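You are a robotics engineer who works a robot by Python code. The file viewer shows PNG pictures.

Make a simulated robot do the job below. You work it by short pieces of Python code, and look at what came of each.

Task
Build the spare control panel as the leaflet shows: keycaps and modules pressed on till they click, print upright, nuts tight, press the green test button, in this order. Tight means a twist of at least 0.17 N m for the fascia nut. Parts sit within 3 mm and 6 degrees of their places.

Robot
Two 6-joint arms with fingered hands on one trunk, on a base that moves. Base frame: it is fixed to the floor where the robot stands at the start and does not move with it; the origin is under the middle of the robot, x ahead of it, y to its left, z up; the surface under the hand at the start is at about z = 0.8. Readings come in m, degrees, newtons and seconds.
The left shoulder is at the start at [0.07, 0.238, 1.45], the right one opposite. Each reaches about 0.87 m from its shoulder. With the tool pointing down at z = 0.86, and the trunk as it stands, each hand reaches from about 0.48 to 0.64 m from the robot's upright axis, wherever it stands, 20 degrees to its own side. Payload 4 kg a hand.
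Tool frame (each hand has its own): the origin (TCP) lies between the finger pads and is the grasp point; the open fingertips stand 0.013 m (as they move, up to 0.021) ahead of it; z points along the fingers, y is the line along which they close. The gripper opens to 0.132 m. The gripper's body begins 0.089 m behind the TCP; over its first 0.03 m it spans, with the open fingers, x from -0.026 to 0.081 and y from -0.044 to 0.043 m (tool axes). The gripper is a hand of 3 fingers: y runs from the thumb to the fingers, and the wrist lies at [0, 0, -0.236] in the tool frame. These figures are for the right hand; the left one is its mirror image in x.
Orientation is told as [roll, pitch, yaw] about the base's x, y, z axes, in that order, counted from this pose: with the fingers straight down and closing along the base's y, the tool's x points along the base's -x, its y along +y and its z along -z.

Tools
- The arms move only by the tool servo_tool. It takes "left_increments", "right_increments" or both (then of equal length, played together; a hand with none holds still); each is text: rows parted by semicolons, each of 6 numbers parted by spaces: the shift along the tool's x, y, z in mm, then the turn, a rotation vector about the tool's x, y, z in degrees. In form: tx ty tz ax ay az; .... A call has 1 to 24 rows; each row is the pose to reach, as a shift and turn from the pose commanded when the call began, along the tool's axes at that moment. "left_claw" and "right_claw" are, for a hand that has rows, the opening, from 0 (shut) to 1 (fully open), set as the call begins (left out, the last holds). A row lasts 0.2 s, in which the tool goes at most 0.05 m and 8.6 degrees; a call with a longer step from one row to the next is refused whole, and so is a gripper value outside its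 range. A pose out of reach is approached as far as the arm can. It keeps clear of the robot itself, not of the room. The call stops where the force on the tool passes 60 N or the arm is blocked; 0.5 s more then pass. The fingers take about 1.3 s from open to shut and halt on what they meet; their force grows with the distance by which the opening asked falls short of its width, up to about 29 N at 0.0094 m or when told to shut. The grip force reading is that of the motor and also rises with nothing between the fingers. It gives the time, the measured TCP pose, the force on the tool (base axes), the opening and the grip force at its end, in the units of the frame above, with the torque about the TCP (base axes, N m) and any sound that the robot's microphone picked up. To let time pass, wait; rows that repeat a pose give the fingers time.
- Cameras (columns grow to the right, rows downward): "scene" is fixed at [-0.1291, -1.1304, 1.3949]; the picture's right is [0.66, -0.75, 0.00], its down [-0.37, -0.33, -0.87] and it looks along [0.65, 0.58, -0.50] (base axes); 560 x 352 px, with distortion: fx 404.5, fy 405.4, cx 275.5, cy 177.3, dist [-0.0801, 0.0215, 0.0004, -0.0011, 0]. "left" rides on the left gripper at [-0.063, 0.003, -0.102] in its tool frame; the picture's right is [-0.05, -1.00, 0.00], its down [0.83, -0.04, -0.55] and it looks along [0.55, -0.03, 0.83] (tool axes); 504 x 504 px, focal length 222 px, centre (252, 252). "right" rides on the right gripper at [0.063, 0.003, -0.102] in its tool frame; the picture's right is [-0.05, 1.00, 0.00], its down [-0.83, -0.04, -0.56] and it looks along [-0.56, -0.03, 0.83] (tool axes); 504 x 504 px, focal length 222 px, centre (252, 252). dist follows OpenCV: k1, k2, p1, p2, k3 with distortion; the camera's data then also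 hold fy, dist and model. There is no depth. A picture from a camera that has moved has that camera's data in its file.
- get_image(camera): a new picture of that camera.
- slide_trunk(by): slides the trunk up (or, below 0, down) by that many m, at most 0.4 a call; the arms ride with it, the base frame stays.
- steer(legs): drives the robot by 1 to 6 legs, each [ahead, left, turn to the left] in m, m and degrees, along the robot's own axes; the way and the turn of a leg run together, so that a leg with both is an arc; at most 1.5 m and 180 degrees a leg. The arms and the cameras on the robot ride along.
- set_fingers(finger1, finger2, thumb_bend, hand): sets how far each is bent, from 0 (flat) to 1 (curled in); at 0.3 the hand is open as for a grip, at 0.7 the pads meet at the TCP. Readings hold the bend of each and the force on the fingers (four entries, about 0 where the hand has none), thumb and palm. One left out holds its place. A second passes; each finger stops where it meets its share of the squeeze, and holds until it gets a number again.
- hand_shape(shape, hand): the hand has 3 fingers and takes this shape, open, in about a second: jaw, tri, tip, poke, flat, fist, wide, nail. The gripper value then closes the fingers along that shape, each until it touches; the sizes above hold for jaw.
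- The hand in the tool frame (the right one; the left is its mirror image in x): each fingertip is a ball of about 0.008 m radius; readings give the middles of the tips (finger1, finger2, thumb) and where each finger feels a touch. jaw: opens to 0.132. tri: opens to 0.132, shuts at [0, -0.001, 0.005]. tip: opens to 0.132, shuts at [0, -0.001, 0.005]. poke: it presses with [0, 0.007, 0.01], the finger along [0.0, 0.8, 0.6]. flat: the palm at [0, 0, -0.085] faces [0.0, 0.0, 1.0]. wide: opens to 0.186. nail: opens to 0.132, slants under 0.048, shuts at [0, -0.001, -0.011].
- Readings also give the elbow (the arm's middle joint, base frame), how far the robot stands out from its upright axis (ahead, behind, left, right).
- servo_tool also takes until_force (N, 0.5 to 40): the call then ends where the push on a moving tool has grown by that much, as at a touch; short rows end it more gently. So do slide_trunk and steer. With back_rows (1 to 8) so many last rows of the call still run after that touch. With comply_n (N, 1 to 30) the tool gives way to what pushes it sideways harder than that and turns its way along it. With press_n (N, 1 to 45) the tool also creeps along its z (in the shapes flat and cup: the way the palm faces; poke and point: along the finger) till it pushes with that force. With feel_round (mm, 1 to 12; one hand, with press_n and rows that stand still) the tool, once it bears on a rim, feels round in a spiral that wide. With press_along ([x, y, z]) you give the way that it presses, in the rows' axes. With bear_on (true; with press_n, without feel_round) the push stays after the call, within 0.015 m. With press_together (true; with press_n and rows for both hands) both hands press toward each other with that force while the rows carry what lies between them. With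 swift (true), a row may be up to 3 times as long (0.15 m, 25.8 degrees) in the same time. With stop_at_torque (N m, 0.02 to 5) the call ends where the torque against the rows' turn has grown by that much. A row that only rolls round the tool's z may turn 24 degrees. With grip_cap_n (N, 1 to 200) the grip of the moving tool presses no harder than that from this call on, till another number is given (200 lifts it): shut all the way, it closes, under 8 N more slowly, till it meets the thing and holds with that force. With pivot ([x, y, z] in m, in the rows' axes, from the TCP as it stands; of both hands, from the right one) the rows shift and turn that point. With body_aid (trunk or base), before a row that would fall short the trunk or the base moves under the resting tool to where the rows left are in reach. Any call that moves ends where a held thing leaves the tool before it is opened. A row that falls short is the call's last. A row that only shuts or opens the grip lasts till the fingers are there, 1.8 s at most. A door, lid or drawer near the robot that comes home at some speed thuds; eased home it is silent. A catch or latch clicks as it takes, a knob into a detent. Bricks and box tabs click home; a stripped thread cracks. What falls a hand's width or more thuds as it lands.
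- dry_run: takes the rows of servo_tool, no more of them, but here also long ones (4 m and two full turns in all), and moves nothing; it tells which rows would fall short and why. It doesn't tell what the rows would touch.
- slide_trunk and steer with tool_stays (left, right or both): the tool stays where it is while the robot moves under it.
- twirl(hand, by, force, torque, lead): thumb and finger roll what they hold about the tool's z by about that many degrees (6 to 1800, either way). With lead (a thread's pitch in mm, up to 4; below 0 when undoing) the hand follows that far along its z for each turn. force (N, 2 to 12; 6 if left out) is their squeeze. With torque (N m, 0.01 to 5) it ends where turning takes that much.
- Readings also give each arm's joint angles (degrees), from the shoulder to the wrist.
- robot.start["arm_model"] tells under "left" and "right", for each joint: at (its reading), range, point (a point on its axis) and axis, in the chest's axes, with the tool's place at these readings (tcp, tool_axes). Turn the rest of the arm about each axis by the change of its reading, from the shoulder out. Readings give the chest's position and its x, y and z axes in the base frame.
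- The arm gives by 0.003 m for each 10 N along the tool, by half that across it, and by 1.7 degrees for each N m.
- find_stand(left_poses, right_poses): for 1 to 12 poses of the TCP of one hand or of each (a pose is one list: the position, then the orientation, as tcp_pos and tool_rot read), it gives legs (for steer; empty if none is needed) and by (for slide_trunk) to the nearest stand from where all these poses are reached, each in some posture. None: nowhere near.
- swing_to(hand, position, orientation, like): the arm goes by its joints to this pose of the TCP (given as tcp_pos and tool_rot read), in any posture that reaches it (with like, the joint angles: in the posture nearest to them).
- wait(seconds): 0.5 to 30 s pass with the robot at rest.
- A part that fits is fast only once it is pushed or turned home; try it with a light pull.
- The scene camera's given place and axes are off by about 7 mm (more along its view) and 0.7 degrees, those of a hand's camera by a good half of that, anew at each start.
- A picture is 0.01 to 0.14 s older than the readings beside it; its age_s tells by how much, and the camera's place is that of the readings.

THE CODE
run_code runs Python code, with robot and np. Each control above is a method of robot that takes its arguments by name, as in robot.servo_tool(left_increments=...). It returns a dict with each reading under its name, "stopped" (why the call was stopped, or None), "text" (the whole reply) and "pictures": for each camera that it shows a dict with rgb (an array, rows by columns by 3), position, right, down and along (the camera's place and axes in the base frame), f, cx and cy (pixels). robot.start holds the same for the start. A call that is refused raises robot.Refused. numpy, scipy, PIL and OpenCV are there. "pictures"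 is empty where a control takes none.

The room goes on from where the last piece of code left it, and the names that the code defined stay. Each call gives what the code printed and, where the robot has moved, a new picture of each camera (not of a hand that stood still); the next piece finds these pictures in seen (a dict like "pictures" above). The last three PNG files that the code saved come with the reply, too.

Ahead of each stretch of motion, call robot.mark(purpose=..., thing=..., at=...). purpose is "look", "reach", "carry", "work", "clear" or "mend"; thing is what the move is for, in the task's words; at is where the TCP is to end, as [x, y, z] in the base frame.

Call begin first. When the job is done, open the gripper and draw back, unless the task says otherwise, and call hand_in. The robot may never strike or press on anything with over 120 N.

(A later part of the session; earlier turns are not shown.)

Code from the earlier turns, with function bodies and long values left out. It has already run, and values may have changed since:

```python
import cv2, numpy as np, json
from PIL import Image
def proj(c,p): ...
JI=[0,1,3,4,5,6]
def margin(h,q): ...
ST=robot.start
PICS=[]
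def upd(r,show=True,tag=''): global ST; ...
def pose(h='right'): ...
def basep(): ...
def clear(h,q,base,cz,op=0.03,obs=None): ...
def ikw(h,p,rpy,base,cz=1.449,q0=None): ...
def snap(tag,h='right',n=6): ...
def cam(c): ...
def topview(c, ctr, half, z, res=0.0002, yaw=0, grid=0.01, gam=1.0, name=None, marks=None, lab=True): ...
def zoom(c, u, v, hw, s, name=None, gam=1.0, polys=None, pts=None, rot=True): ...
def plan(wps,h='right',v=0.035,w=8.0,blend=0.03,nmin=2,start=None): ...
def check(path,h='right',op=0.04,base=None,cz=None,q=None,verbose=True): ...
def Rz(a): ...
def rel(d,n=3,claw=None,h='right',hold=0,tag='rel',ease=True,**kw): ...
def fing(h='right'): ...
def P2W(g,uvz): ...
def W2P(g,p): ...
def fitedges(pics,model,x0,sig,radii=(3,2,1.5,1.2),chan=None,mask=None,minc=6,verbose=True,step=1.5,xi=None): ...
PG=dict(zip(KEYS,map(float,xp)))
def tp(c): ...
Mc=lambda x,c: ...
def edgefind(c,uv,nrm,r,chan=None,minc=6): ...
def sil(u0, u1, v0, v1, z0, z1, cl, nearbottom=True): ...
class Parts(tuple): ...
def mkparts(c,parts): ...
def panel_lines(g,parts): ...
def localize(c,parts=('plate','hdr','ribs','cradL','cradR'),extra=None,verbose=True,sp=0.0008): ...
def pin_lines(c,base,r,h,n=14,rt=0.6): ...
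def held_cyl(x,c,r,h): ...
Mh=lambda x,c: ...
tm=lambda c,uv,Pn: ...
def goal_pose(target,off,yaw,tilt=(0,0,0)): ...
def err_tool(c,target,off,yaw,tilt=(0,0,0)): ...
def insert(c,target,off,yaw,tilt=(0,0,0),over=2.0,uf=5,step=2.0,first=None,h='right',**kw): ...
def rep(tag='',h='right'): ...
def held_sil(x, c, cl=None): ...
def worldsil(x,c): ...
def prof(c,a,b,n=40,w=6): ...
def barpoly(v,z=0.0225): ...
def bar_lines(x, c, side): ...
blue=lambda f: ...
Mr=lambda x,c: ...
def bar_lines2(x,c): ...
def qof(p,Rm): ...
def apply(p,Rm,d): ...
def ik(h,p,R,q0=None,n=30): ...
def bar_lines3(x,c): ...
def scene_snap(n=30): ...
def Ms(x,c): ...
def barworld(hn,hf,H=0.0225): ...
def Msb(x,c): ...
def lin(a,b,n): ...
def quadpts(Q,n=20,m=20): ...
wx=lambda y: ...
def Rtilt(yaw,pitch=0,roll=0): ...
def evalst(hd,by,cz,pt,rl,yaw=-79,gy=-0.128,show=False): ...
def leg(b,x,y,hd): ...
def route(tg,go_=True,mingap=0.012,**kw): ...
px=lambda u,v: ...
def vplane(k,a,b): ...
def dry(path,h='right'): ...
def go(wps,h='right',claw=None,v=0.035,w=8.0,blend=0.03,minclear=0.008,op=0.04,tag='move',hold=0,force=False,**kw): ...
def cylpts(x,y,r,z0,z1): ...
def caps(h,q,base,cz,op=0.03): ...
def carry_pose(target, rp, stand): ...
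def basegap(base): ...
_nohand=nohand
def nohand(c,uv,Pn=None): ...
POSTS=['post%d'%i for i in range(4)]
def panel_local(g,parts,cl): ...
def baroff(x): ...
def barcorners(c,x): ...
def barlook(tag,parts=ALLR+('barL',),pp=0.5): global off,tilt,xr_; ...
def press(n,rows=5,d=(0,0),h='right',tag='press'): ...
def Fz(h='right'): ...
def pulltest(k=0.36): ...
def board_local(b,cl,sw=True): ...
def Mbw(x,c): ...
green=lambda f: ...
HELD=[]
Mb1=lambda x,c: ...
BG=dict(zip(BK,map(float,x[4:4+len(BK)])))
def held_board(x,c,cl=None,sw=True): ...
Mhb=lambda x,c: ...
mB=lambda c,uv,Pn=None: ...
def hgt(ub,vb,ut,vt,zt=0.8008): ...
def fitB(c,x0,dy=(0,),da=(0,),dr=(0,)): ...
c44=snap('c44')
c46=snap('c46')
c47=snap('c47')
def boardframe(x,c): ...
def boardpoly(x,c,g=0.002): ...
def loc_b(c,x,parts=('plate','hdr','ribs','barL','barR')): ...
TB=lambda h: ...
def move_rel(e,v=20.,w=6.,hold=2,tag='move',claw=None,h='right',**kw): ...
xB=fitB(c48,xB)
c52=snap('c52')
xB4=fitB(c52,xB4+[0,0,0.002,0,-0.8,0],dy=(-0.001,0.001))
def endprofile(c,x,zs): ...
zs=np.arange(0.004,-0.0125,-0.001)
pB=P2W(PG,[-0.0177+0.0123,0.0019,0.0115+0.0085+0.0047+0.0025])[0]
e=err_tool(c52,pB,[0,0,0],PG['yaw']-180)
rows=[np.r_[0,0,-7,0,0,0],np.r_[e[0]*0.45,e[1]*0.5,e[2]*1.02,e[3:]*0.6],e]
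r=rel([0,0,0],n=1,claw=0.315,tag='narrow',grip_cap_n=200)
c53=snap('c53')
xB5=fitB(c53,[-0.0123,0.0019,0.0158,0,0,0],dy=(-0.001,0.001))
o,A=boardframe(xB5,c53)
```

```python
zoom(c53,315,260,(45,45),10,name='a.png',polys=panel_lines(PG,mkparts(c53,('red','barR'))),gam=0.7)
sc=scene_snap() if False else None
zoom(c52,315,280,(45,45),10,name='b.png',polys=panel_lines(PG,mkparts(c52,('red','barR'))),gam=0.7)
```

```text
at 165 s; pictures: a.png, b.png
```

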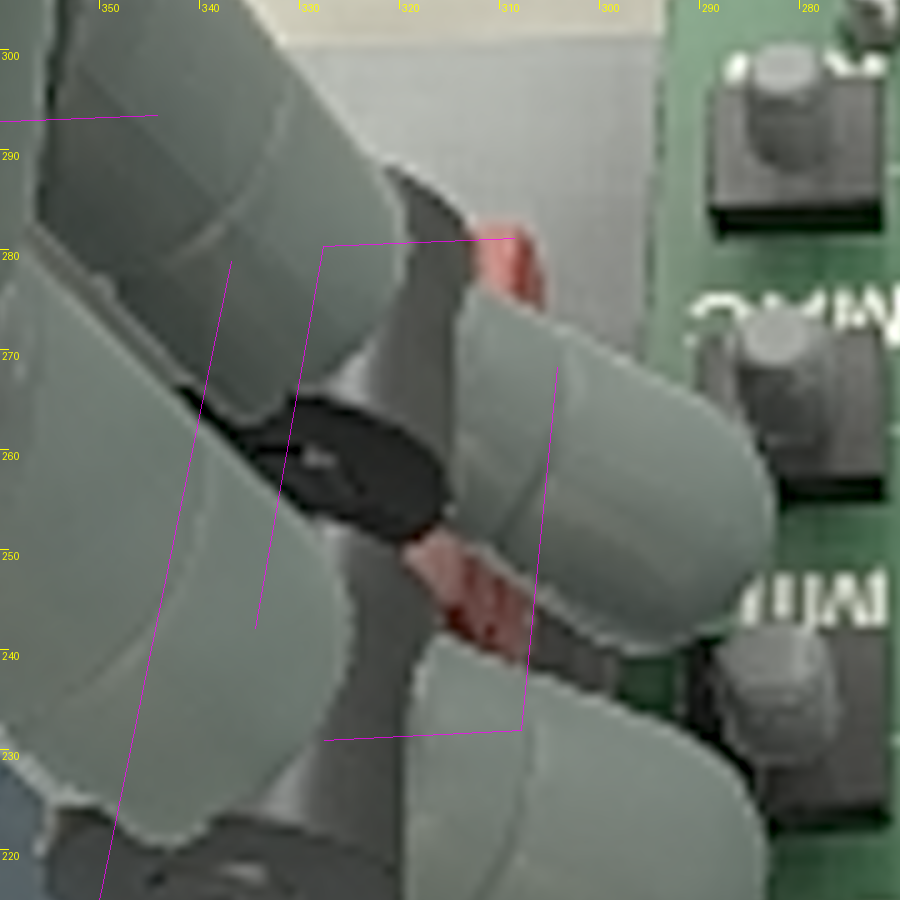

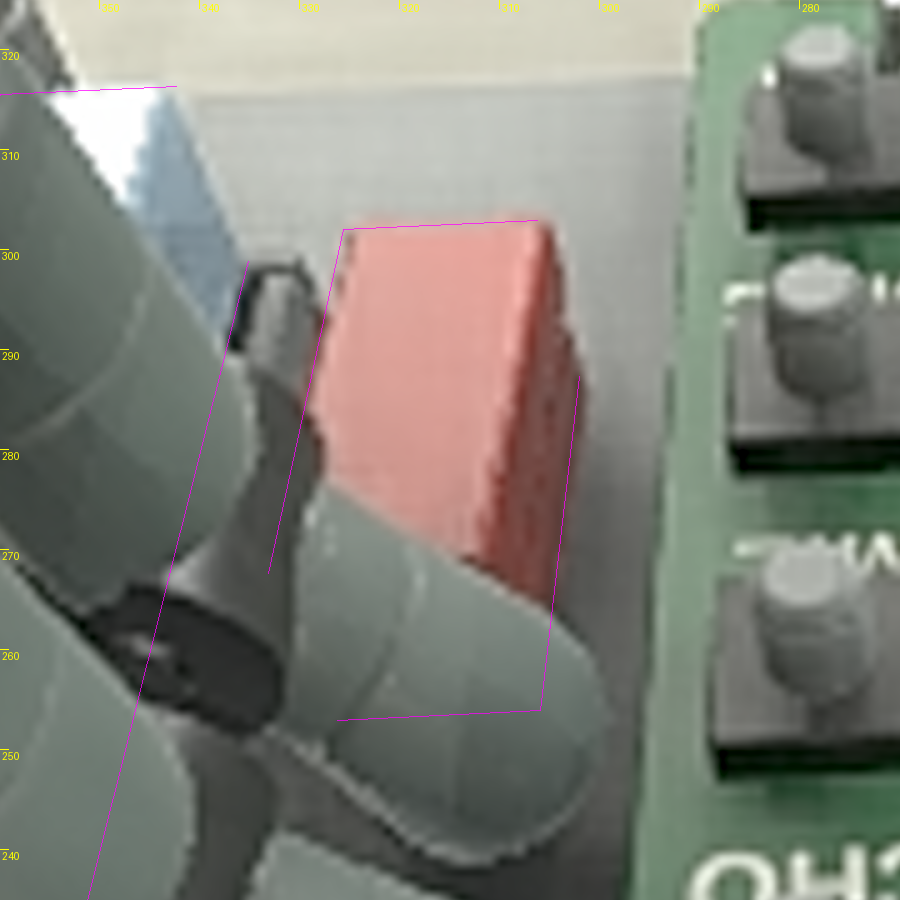

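```python
yP=PG['yaw']-180
pR=P2W(PG,[-0.0295,-0.0222,0.0335])[0]
robot.mark(purpose='mend',thing='red module',at=[float(pR[0]),float(pR[1]),float(pR[2]-0.005)])
e=err_tool(c53,pR,[0,0,0],yP);print(e.round(2))
up=-(42.5-W2P(PG,tp(c53)[0])[0,2]*1000);print(up)
rows=[np.r_[0,0,up*0.55,0,0,0],np.r_[0,0,up,0,0,0],np.r_[e[:2]*0.15,up-1,e[3:]*0.3]]
r=robot.servo_tool(right_increments=';'.join(' '.join('%.2f'%z for z in x) for x in rows));upd(r,False);rep('up','right')
e2=e-rows[-1]
rows=[np.r_[e2[:2]*0.45,0,e2[3:]*0.5],np.r_[e2[:2]*0.85,0,e2[3:]],np.r_[e2[:2],e2[2]*0.15,e2[3:]],np.r_[e2[:2],e2[2]*0.4,e2[3:]],np.r_[e2[:2],e2[2]*0.5,e2[3:]]]
r=robot.servo_tool(right_increments=';'.join(' '.join('%.2f'%z for z in x) for x in rows),right_claw=0.19);upd(r,False);rep('over','right');fing()
c54=snap('c54')
def loc2(c,parts=('plate','hdr','barL','barR'),occ=('pcb',),extra=None):
    c['occ']=POSTS+['red','buz','barL','barR']+list(occ);c.pop('hm',None);return localize(c,parts,extra=extra)
loc2(c54);print('tips',(W2P(PG,tp(c54)[0]+c54['tips']@tp(c54)[1].T)*1000).round(1))
zoom(c54,250,230,(110,110),4.5,name='a.png',polys=panel_lines(PG,mkparts(c54,('red','barR','plate','hdr'))),gam=0.8)
```

```text
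[-25.66  24.73  -6.06  -0.02  -0.15   0.11]
-14.981254973206365
up t 167.1 p [0.3362, -0.7817, 0.856] rot [-0.1, 0.4, 175.8] F [-0.8, 0.2, 0.1] T [0.02, -0.02, -0.02] w 0.0406 g 0.2 stop  
over t 168.4 p [0.3114, -0.8004, 0.8502] rot [-0.1, 0.3, 175.8] F [0.4, 0.8, 0.6] T [0.0, 0.03, -0.04] w 0.025 g 0.0 stop  
tips [[0.0116, 0.0203, 0.0048], [-0.0126, 0.0196, 0.0053], [-0.0001, -0.022, 0.0041]] bend [0.63, 0.63, 0.62] ff [0.1, 0.0, 0.0, 0.0, 0.1, 0.0]
loc dp [-0.46 -0.49  0.73] [ 0.05 -0.17  0.06] n 443 med 0.21
tips [[-21.  -43.5  33.3]
 [-45.2 -42.8  32.6]
 [-32.8  -1.2  34. ]]
at 168 s; pictures: scene, right, a.png
```

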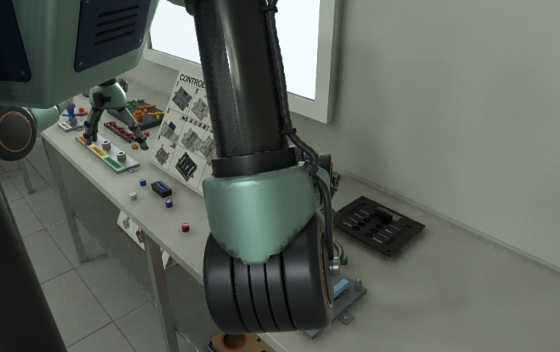

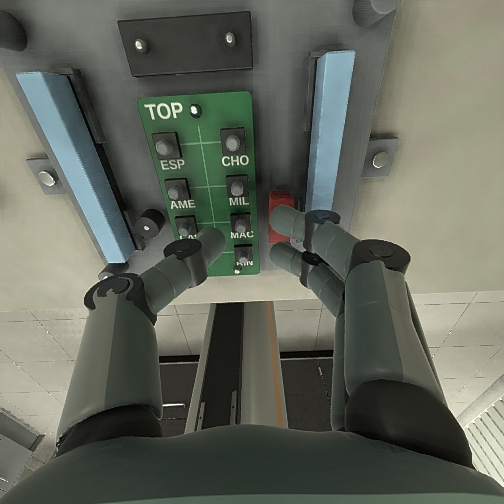

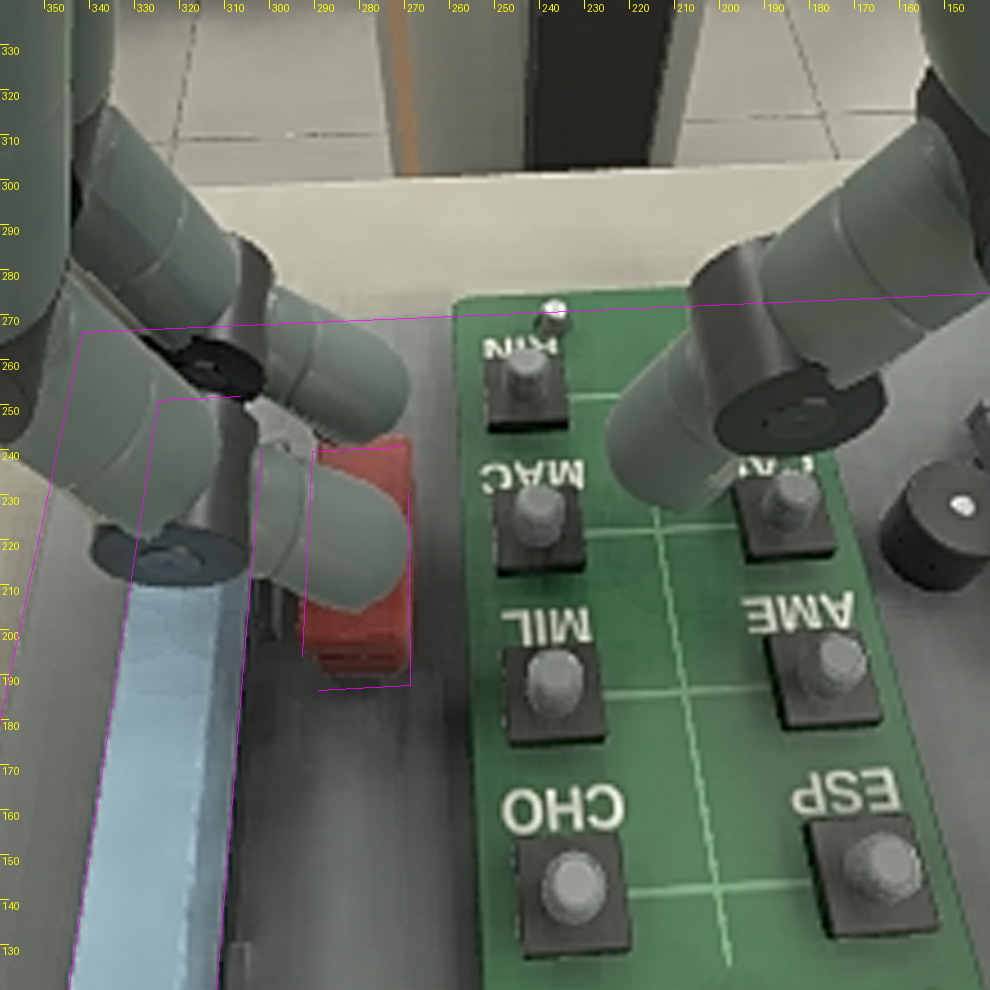

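```python
e=err_tool(c54,P2W(PG,[-0.0298,-0.0228,0.0315])[0],[0,0,0],yP);print(e.round(2))
r=rel(e,n=2,tag='down',until_force=3)
r=press(11,rows=7);fing()
c55=snap('c55');loc2(c55);print('tips',(W2P(PG,tp(c55)[0]+c55['tips']@tp(c55)[1].T)*1000).round(1))
zoom(c55,250,230,(110,110),4.5,name='a.png',polys=panel_lines(PG,mkparts(c55,('red','barR','plate','hdr'))),gam=0.8)
```

```text
[ 2.84 -0.38  6.61 -0.16 -0.47  0.18]
down t 169.2 p [0.3154, -0.8016, 0.8441] rot [-0.2, -0.5, 175.4] F [1.3, 0.2, 0.5] T [-0.01, 0.0, 0.01] w 0.025 g 0.1 stop  
press t 170.9 p [0.3142, -0.802, 0.8404] rot [0.4, -0.4, 175.3] F [-1.4, -1.0, 13.2] T [-0.27, 0.01, -0.07] w 0.0244 g 0.1 stop  {'right_mean force': [-1.44, -1.1, 9.04], 'right_touch': [[0.0111, 0.0185, 0.0151], [-0.011, 0.0192, 0.0149], None], 'heard': 'snap'}
tips [[0.0116, 0.0203, 0.0048], [-0.0126, 0.0196, 0.0053], [-0.0001, -0.022, 0.0041]] bend [0.63, 0.63, 0.62] ff [8.7, 3.7, 0.0, 0.1, 0.0, 0.0]
loc dp [0.67 1.11 1.08] [ 0.01 -0.22 -0.02] n 477 med 0.25
tips [[-17.3 -43.3  23.9]
 [-41.5 -42.5  23.5]
 [-28.7  -0.9  24.4]]
at 171 s; pictures: scene, right, a.png
```

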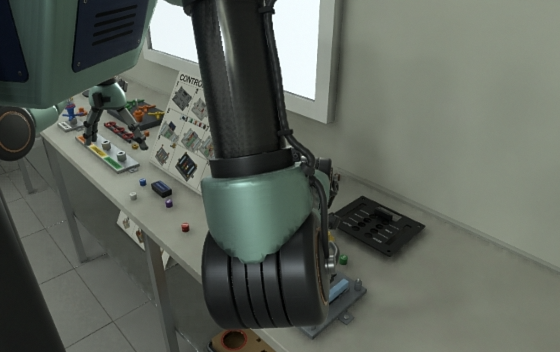

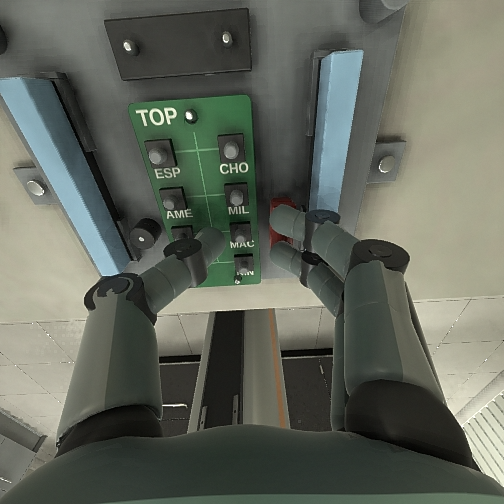

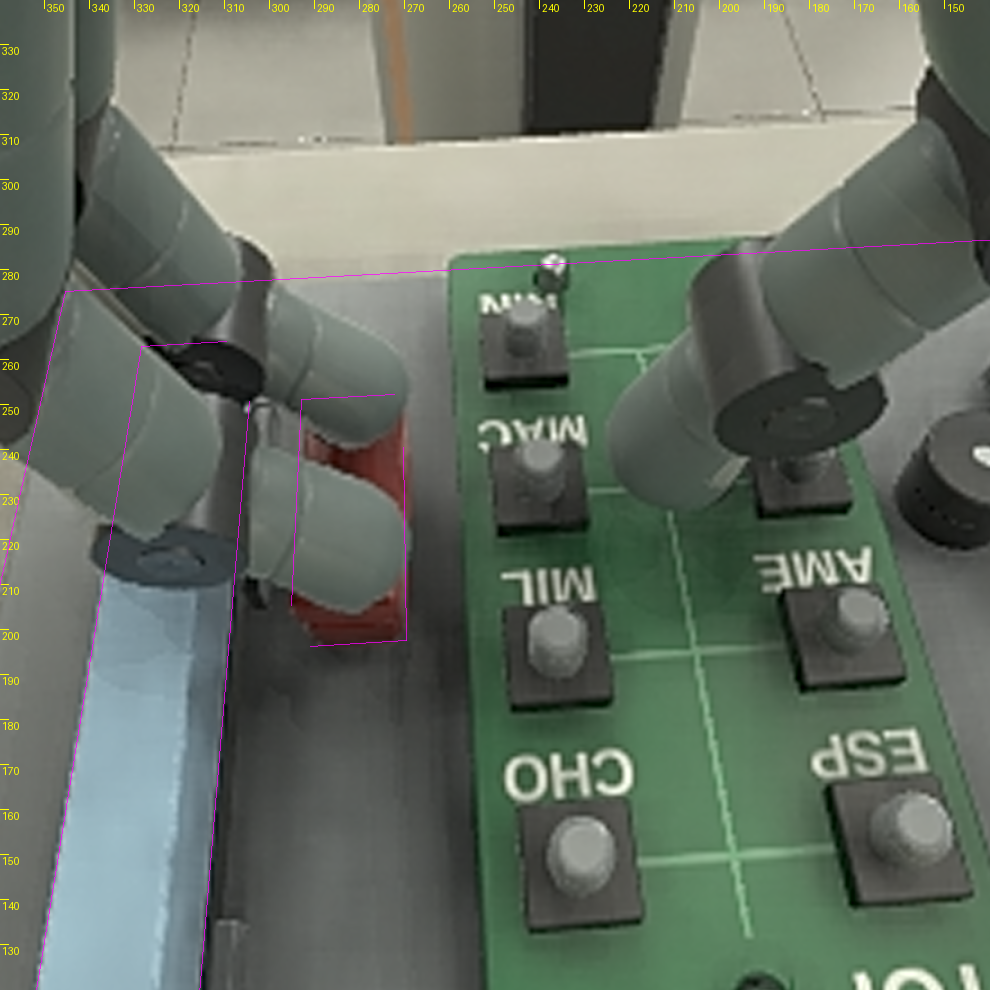

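```python
pT=P2W(PG,[0.009,-0.0225,0.029])[0]
robot.mark(purpose='work',thing='circuit board',at=[float(pT[0]),float(pT[1]),float(pT[2]-0.005)])
e=err_tool(c55,pT,[0,0,0],yP);print(e.round(2))
rows=[[0,0,-6],[1,0,-9],[12,0,-9.5],[27,0,-9.5],[e[0]-1,e[1],-8],[e[0],e[1],e[2]-4]]
r=robot.servo_tool(right_increments=';'.join(' '.join('%.2f'%z for z in x)+' 0 0 0' for x in rows));upd(r,False);rep('along','right')
c56=snap('c56');loc2(c56);print('tips',(W2P(PG,tp(c56)[0]+c56['tips']@tp(c56)[1].T)*1000).round(1))
xx=fitB(c56,[-0.0267,-0.0225,0.0175,0,0,0],dy=(-0.002,0,0.002));o,A=boardframe(xx,c56);print('board in panel',(W2P(PG,o)*1000).round(2))
```

```text
[37.77 -0.67 -0.5   0.37  0.19 -0.39]
along t 172.6 p [0.3536, -0.803, 0.8406] rot [-0.1, -0.5, 175.4] F [-0.7, 0.3, 0.2] T [0.03, 0.02, 0.0] w 0.0254 g 0.0 stop  
loc dp [0.4  0.1  0.56] [-0.05  0.17 -0.11] n 388 med 0.22
tips [[ 22.7 -43.1  22.1]
 [ -1.5 -43.   23.2]
 [ 10.4   0.   24.2]]
board 456 [-27.86 -21.56  16.68] [ 0.05  1.07 -0.43]
board in panel [[-17.52  -0.21  11.96]]
at 173 s; pictures: scene, right
```

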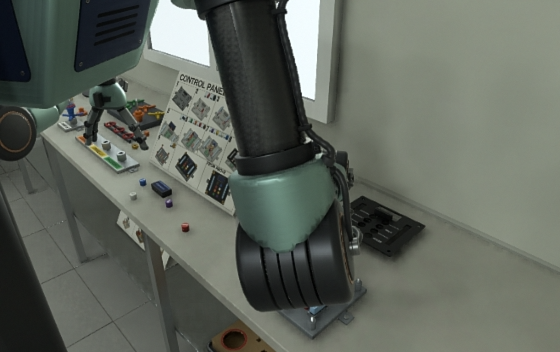

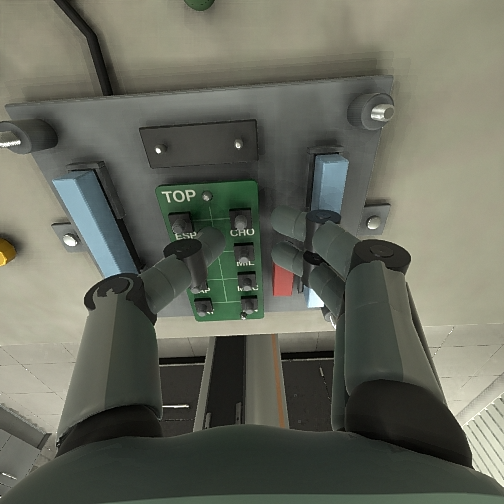

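```python
r=press(11,rows=6);fing()
c57=snap('c57');loc2(c57);print('tips',(W2P(PG,tp(c57)[0]+c57['tips']@tp(c57)[1].T)*1000).round(1))
xx=fitB(c57,xx+[0,0,-0.004,0,0,0],dy=(-0.001,0.001));o,A=boardframe(xx,c57);print('board in panel',(W2P(PG,o)*1000).round(2),(Rz(PG['yaw']).T@A).round(3))
t=ST.get('right_touch');print([None if k is None else (W2P(PG,tp(c57)[0]+tp(c57)[1]@np.array(k))*1000).round(1) for k in t])
```

```text
press t 174.3 p [0.3532, -0.8021, 0.8362] rot [-0.5, -0.2, 175.6] F [-1.2, -0.3, 13.8] T [0.31, -0.01, 0.0] w 0.0254 g 0.0 stop  {'right_mean force': [-0.71, 0.12, 8.36], 'right_touch': [None, None, [0.0001, -0.022, 0.0135]]}
tips [[0.0125, 0.0211, 0.006], [-0.0117, 0.0211, 0.0052], [-0.0001, -0.0197, 0.0029]] bend [0.62, 0.62, 0.62] ff [0.0, 0.0, 0.1, 0.0, 12.5, 0.1]
loc dp [ 1.44  1.1  -0.41] [-0.    0.17 -0.06] n 392 med 0.22
tips [[ 23.3 -41.1  16.7]
 [ -0.9 -41.1  17.6]
 [ 10.8  -0.3  20.2]]
board 463 [-27.76 -19.72  11.59] [-0.35  0.63 -0.2 ]
board in panel [[-16.89  -0.14  11.69]] [[ 1.    -0.001 -0.005]
 [ 0.001  1.    -0.002]
 [ 0.005  0.002  1.   ]]
[None, None, array([[11. ,  2.1,  9.6]])]
at 174 s; pictures: scene, right
```

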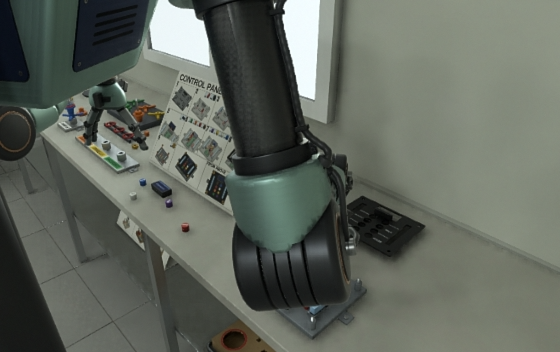

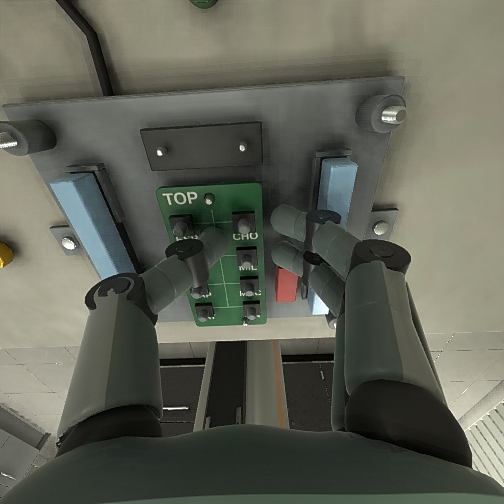

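```python
import datetime;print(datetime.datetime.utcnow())
CAPS={'green':(0.461,-0.794),'orange':(0.556,0.110),'red':(0.306,-0.448),'brown':(0.750,-0.579),'purple':(0.343,-0.3315),'yellow':(0.658,-0.460),'white':(0.298,-0.229),'blue':(0.357,-0.179)}
cL=snap('left_standP',h='left')
def bestviews(P_,n=3):
    out=[]
    for i,c in enumerate(PICS):
        if c.get('h','scene')=='scene': continue
        k=cam(c);d=P_-k['position'];zz=d@k['along']
        if zz<0.03: continue
        uv=proj(k,P_)[0]
        if not(12<uv[0]<492 and 12<uv[1]<400): continue
        if c['h']=='right' and 'tips' in c and not _nohand(dict(c),uv[None])[0]: continue
        e=0.001;a=proj(k,P_+[e,0,0])[0]-uv;b=proj(k,P_+[0,e,0])[0]-uv;s=np.linalg.svd(np.c_[a,b])[1][-1]
        out.append((s,i))
    out.sort(reverse=True);return out[:n]
rows=[]
for n,xy in CAPS.items():
    P_=np.array([*xy,0.8168]);bv=bestviews(P_);print(n,[(round(s,2),PICS[i]['tag']) for s,i in bv])
    ims=[np.array(topview(PICS[i],P_,0.016,0.8168,res=0.00016,grid=0.01,lab=False)) for s,i in bv]
    while len(ims)<3: ims.append(np.zeros_like(ims[0]))
    rows.append(np.vstack(ims))
Image.fromarray(np.hstack(rows)).save('a.png')
```

```text
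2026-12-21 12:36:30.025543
green [(np.float64(1.61), 'c47'), (np.float64(1.5), 'above_panel'), (np.float64(1.19), 'panel1')]
orange [(np.float64(1.48), 'standC'), (np.float64(1.33), 'c46'), (np.float64(1.14), 'near_bar2')]
red [(np.float64(0.9), 'leaflet'), (np.float64(0.84), 'standA2'), (np.float64(0.73), 'standA')]
brown [(np.float64(0.8), 'grip_red'), (np.float64(0.79), 'over_red'), (np.float64(0.65), 'look_red')]
purple [(np.float64(0.83), 'left_standP'), (np.float64(0.82), 'start'), (np.float64(0.82), 'leaflet')]
yellow [(np.float64(2.4), 'grip_red'), (np.float64(2.0), 'over_red'), (np.float64(0.33), 'leaflet')]
white [(np.float64(1.0), 'start'), (np.float64(1.0), 'start'), (np.float64(0.92), 'left_standP')]
Traceback (most recent call last):
  File "code118", line 19, in <module>
    ims=[np.array(topview(PICS[i],P_,0.016,0.8168,res=0.00016,grid=0.01,lab=False)) for s,i in bv]
                  ~~~~~~~^^^^^^^^^^^^^^^^^^^^^^^^^^^^^^^^^^^^^^^^^^^^^^^^^^^^^^^^^
  File "code12", line 24, in topview
    im=cv2.remap(c['rgbf'],uv[...,0],uv[...,1],cv2.INTER_CUBIC)
                 ~^^^^^^^^
KeyError: 'rgbf'
at 174 s; pictures: none, as the robot has not moved
```

```python
for c in PICS:
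    if 'rgbf' not in c: c['rgbf']=c['rgb'].astype(np.float32)
rows=[]
for n,xy in CAPS.items():
    P_=np.array([*xy,0.8168]);bv=bestviews(P_)
    ims=[np.array(topview(PICS[i],P_,0.016,0.8168,res=0.00016,grid=0.01,lab=False)) for s,i in bv]
    while len(ims)<3: ims.append(np.zeros_like(ims[0]))
    rows.append(np.vstack(ims))
Image.fromarray(np.hstack(rows)).save('a.png')
P_=np.array([0.372,-0.254,0.819]);bv=bestviews(P_,4);print([(round(s,2),PICS[i]['tag']) for s,i in bv])
Image.fromarray(np.hstack([np.array(topview(PICS[i],P_,(0.035,0.045),0.819,res=0.00025,grid=0.01)) for s,i in bv])).save('b.png')
```

```text
[(np.float64(1.04), 'left_standP'), (np.float64(0.92), 'standA'), (np.float64(0.83), 'start'), (np.float64(0.83), 'start')]
at 174 s; pictures: a.png, b.png
```

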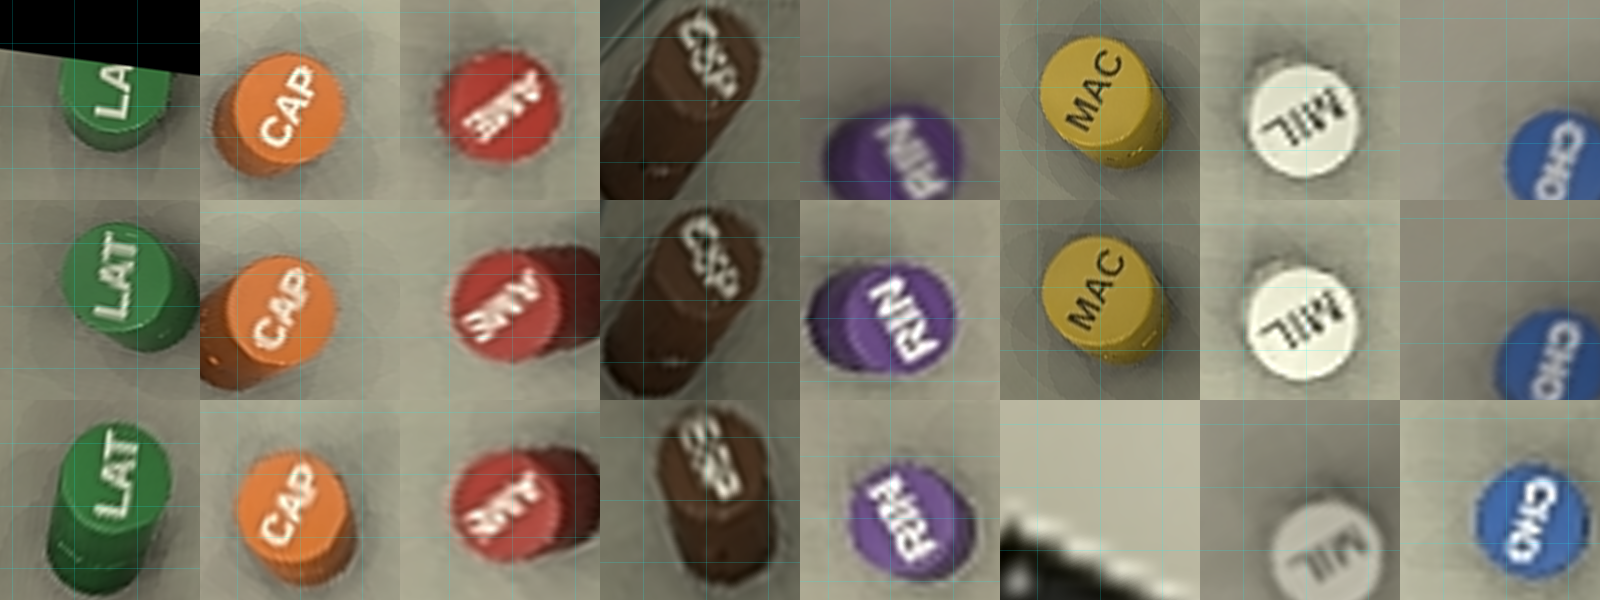

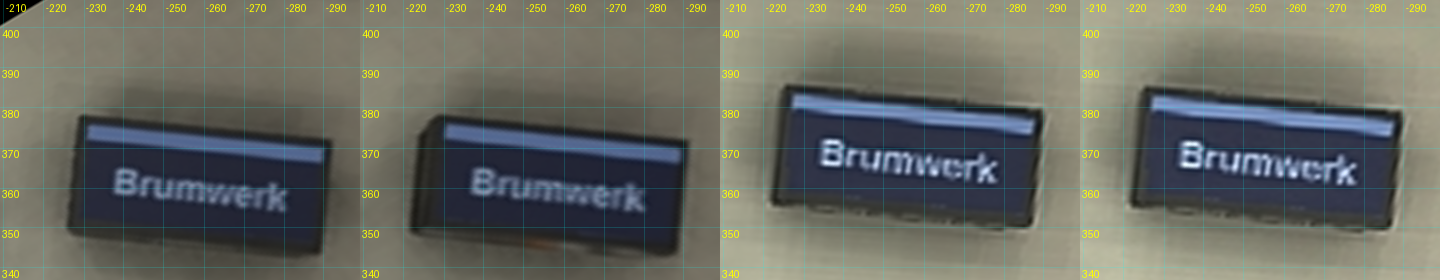

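```python
ALPHA={'green':84,'orange':62,'red':-145,'brown':-57,'purple':120,'yellow':62,'white':-157,'blue':-105}
b0,cz=basep();print(b0,cz)
def evalstand(b,p,yaw,cz=1.449,op=0.04,tilt=(0,0)):
    q,e=ikw('right',np.array(p),[tilt[0],tilt[1],yaw],np.array(b,float),cz);return round(e,1),round(margin('right',q)),clear('right',q,np.array(b,float),cz,op),round(basegap(np.array(b,float)),3),q[JI].round().astype(int).tolist()
for xy in ((-0.052,-0.657),(-0.05,-0.62),(-0.045,-0.59)):
    for hd in (50,56,62,68,74):
        print(xy,hd,evalstand([*xy,hd],[0.371,-0.254,0.815],-6,op=0.08))
```

```text
[-0.0525 -0.6576 27.5   ] 1.4497
(-0.052, -0.657) 50 (np.float64(38.4), 9, (np.float64(0.048), 'f'), np.float64(0.032), [38, -14, 27, -13, -67, -18])
(-0.052, -0.657) 56 (np.float64(135.8), 10, (np.float64(0.046), 'f'), np.float64(0.042), [46, -10, 12, -8, -59, -17])
(-0.052, -0.657) 62 (np.float64(0.0), 18, (np.float64(0.04), 'f'), np.float64(0.054), [37, -5, 28, -4, -65, -17])
(-0.052, -0.657) 68 (np.float64(0.0), 23, (np.float64(0.04), 'f'), np.float64(0.07), [27, 0, 44, 0, -72, -16])
(-0.052, -0.657) 74 (np.float64(0.0), 29, (np.float64(0.04), 'f'), np.float64(0.089), [21, 6, 54, 6, -75, -14])
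(-0.05, -0.62) 50 (np.float64(7.6), 9, (np.float64(0.041), 'f'), np.float64(0.033), [41, -14, 19, -12, -61, -19])
(-0.05, -0.62) 56 (np.float64(0.0), 14, (np.float64(0.04), 'f'), np.float64(0.043), [32, -9, 35, -8, -68, -20])
(-0.05, -0.62) 62 (np.float64(0.0), 19, (np.float64(0.04), 'f'), np.float64(0.055), [25, -4, 48, -4, -73, -19])
(-0.05, -0.62) 68 (np.float64(0.0), 25, (np.float64(0.04), 'f'), np.float64(0.071), [18, 2, 58, 2, -76, -17])
(-0.05, -0.62) 74 (np.float64(0.0), 31, (np.float64(0.04), 'f'), np.float64(0.089), [13, 8, 65, 8, -78, -13])
(-0.045, -0.59) 50 (np.float64(0.0), 10, (np.float64(0.04), 'f'), np.float64(0.03), [30, -13, 38, -12, -69, -23])
(-0.045, -0.59) 56 (np.float64(0.0), 15, (np.float64(0.04), 'f'), np.float64(0.04), [23, -8, 50, -8, -73, -22])
(-0.045, -0.59) 62 (np.float64(0.0), 20, (np.float64(0.04), 'f'), np.float64(0.052), [17, -3, 59, -3, -77, -20])
(-0.045, -0.59) 68 (np.float64(0.0), 26, (np.float64(0.04), 'f'), np.float64(0.068), [12, 3, 66, 3, -79, -17])
(-0.045, -0.59) 74 (np.float64(0.0), 32, (np.float64(0.04), 'f'), np.float64(0.087), [7, 9, 73, 9, -79, -13])
at 174 s; pictures: none, as the robot has not moved
```

```python
standD=(-0.042,-0.62,66)
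robot.mark(purpose='clear',thing='circuit board',at=[0.37,-0.77,0.905])
p0,_=pose()
cpD=carry_pose([0.31,-0.34,0.905],[0,0,-75],standD);print(np.round(cpD,3))
path=plan([[p0[0],p0[1],0.872,0,0,-184.4],[p0[0]+0.01,p0[1]+0.005,0.895,0,0,-170],cpD],v=0.03,blend=0.012);check(path);print(path.round(3));print(dry(path,'right'))
```

```text
[   0.397   -0.658    0.905    0.       0.    -113.5  ]
rows 11 ik err 0.0 [] joint margin 17 clear (0.089, 't', 10) q end [ -3.  -6. 100.  -6. -97.  50.]
[[   0.353   -0.802    0.854   -0.255   -0.102 -184.4  ]
 [   0.356   -0.8      0.879   -0.005   -0.002 -179.744]
 [   0.362   -0.796    0.891    0.       0.    -171.951]
 [   0.367   -0.783    0.896    0.       0.    -164.157]
 [   0.371   -0.763    0.897    0.       0.    -156.364]
 [   0.376   -0.744    0.899    0.       0.    -148.57 ]
 [   0.381   -0.725    0.9      0.       0.    -140.777]
 [   0.386   -0.706    0.902    0.       0.    -132.984]
 [   0.39    -0.686    0.903    0.       0.    -125.19 ]
 [   0.395   -0.667    0.904    0.       0.    -117.397]
 [   0.397   -0.658    0.905    0.       0.    -113.5  ]]
True
at 174 s; pictures: scene
```

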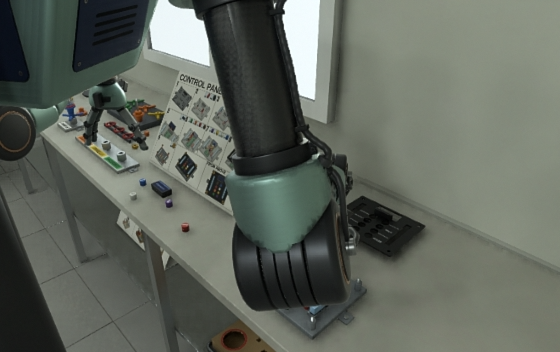

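```python
r=go([[p0[0],p0[1],0.880,0,0,-184.4],[p0[0]+0.01,p0[1]+0.005,0.90,0,0,-172],cpD],v=0.03,blend=0.01,tag='lift')
robot.mark(purpose='reach',thing='display',at=[0.371,-0.254,0.815])
r=route([standD])
c58=snap('c58')
uv=proj(cam(c58),np.array([0.371,-0.254,0.819]))[0];print(uv)
topview(c58,[0.35,-0.26],(0.075,0.10),0.818,res=0.00022,name='a.png')
```

```text
rows 12 ik err 0.0 [] joint margin 17 clear (0.089, 't', 11) q end [ -3.  -6. 100.  -6. -97.  50.]
lift t 177.2 p [0.3968, -0.657, 0.8985] rot [0.1, -0.8, -113.5] F [0.6, 0.8, 0.0] T [0.01, 0.04, -0.01] w 0.0249 g 0.0 stop  
legs [[0.0349, 0.0175, 38.5]] gap 0.02 (np.float64(0.027), 'f') (np.float64(0.189), 't') hand ends [ 0.3102 -0.3402]
drive t 179.9 p [0.3101, -0.3378, 0.8983] rot [0.0, -0.4, -74.8] F [-0.2, -0.2, -1.0] T [0.01, -0.04, 0.07] w 0.0249 g 0.0 stop  
base [-0.0419, -0.6176, 66.4] [-0.0425, -0.6163, 1.4495] [-3.3, -5.4, 0.0, 99.9, -5.7, -96.9, 50.2]
[360.5304  95.5919]
at 180 s; pictures: scene, right, left, a.png
```

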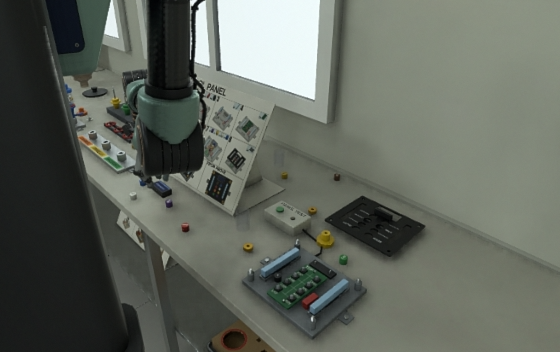

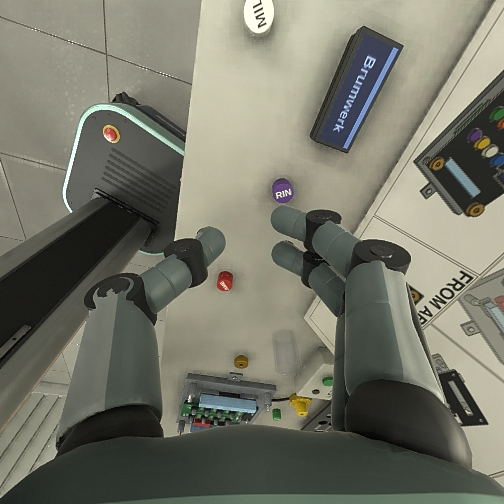

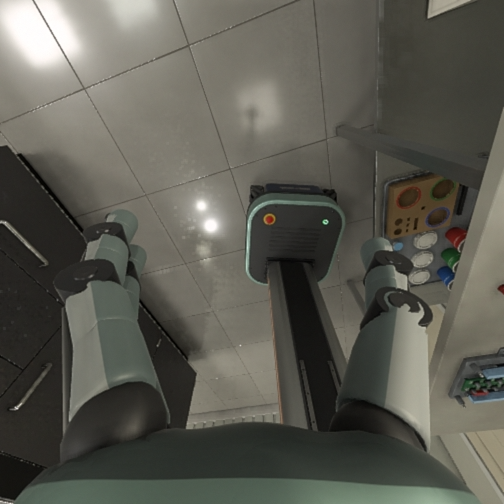

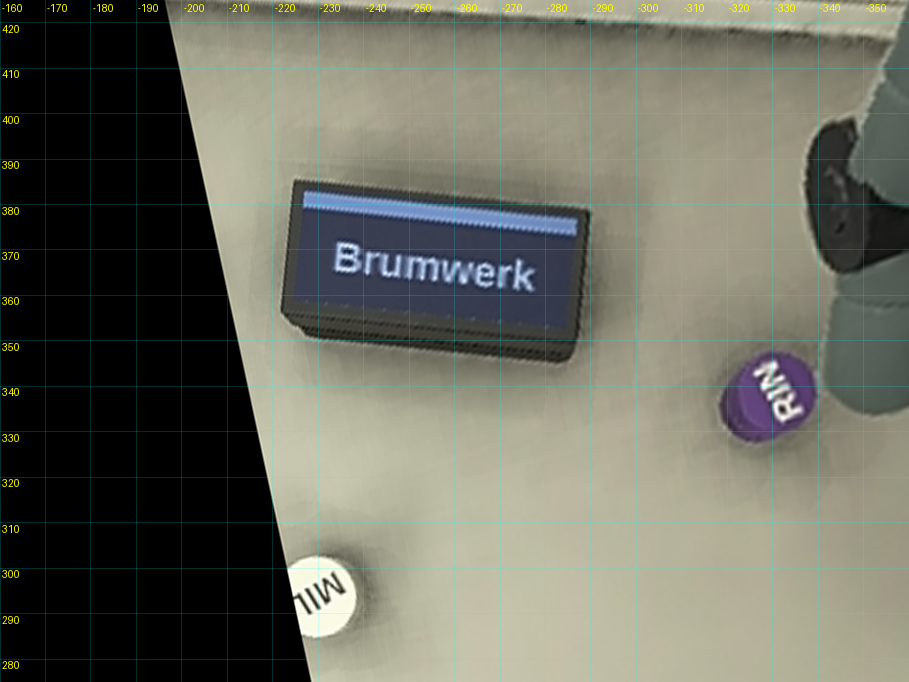

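```python
r=go([[0.345,-0.285,0.89,0,0,-35],[0.367,-0.256,0.858,0,0,-5.7]],claw=0.645,op=0.085,hold=2,tag='hover')
c59=snap('c59')
topview(c59,[0.367,-0.256],(0.04,0.055),0.818,res=0.00012,name='a.png',gam=0.7)
uv=proj(cam(c59),np.array([0.367,-0.256,0.815]))[0]
zoom(c59,uv[0],uv[1],(70,45),7,name='b.png',gam=0.55)
```

```text
rows 10 ik err 0.0 [] joint margin 18 clear (0.062, 'f', 9) q end [ 16.  -1.  70.  -1. -85. -18.]
hover t 182.3 p [0.368, -0.2557, 0.8581] rot [-0.1, 0.1, -5.9] F [0.4, -0.4, 0.4] T [-0.01, 0.03, 0.0] w 0.0841 g 0.0 stop  {'right_mean force': [0.24, -0.36, -0.23]}
at 182 s; pictures: scene, right, a.png, b.png
```

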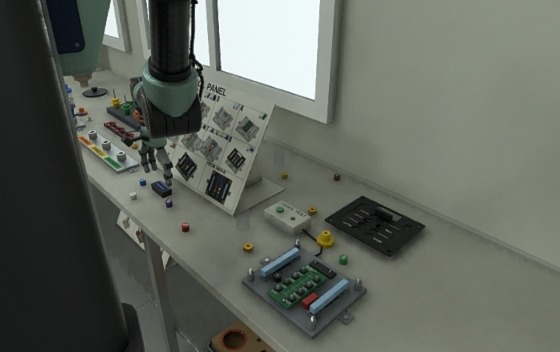

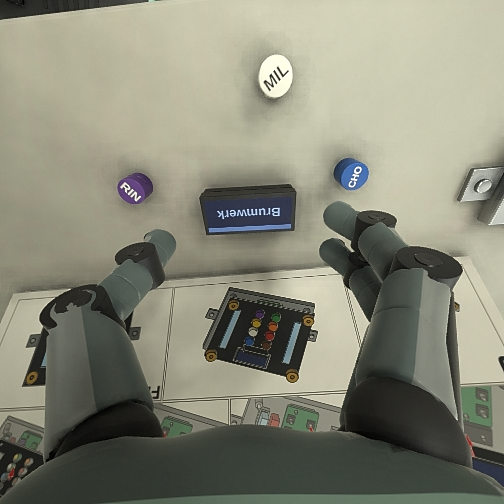

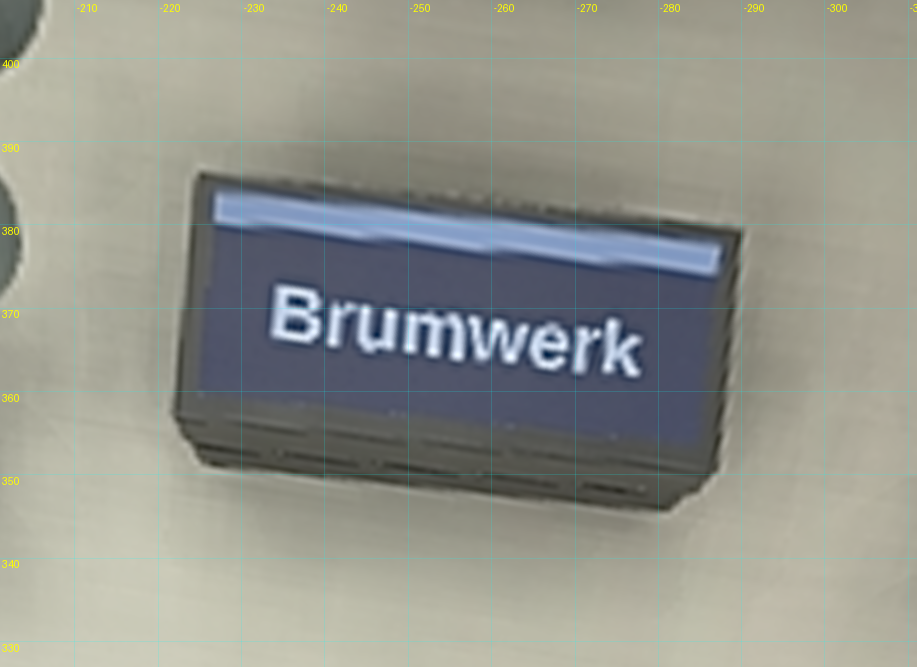

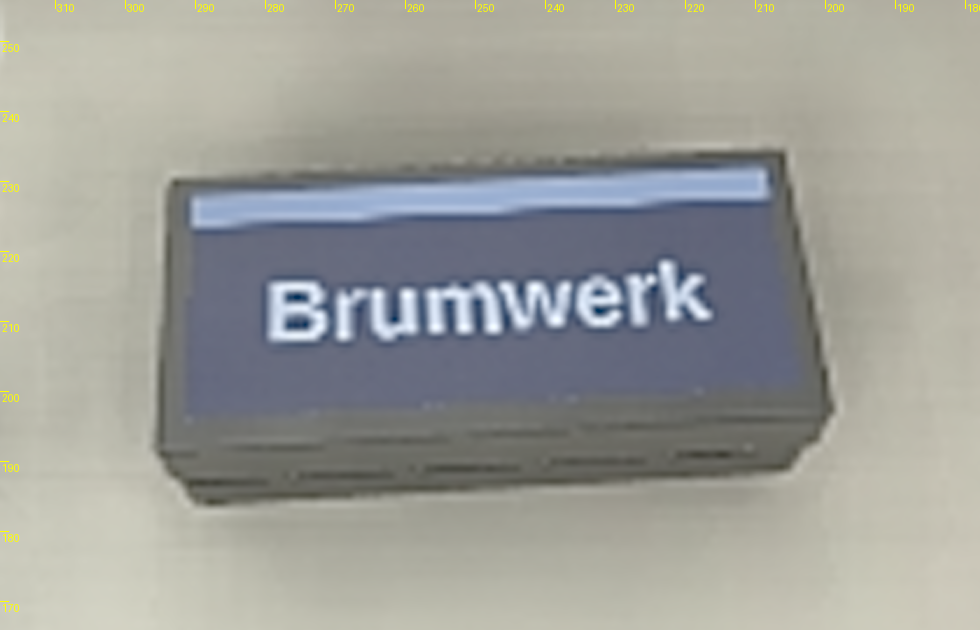

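```python
def boxw(x,c,cl=None):
    # x: cx,cy,ztop,yaw,hu,hv,h
    A=Rz(x[3]);o=np.array(x[:3])
    if cl is None: return A.T@(cam(c)['position']-o)
    return [o+l@A.T for l in sil(-x[4],x[4],-x[5],x[5],-x[6],0,cl)]
x0=np.array([0.368,-0.2558,0.818,-6.2,0.0148,0.0325,0.017]);CL={c['tag']:boxw(x0,c) for c in (c58,c59)}
c59['dp']=np.zeros(6);c58['dp']=np.zeros(6)
xD=fitedges([c58,c59],lambda x,c:boxw(x,c,CL[c['tag']]),x0,[.002,.002,.002,2,.002,.002,.002],radii=(4,3,2,1.5,1.2),mask=mB)
I1=zoom(c59,uv[0],uv[1],(70,45),7,gam=0.55,polys=boxw(xD,c59,CL['c59']))
u2=proj(cam(c58),xD[:3])[0];I2=zoom(c58,u2[0],u2[1],(70,75),7,gam=0.55,polys=boxw(xD,c58,CL['c58']))
Image.fromarray(np.vstack([np.array(I1),np.array(I2)])).save('a.png')
```

```text
fit [ 0.3648 -0.2556  0.819  -5.8411  0.0154  0.0327  0.0059] sd [0.0002 0.     0.0003 0.0775 0.0002 0.0001 0.0011] n 350 med 0.2 inl 0.82
at 182 s; pictures: a.png
```

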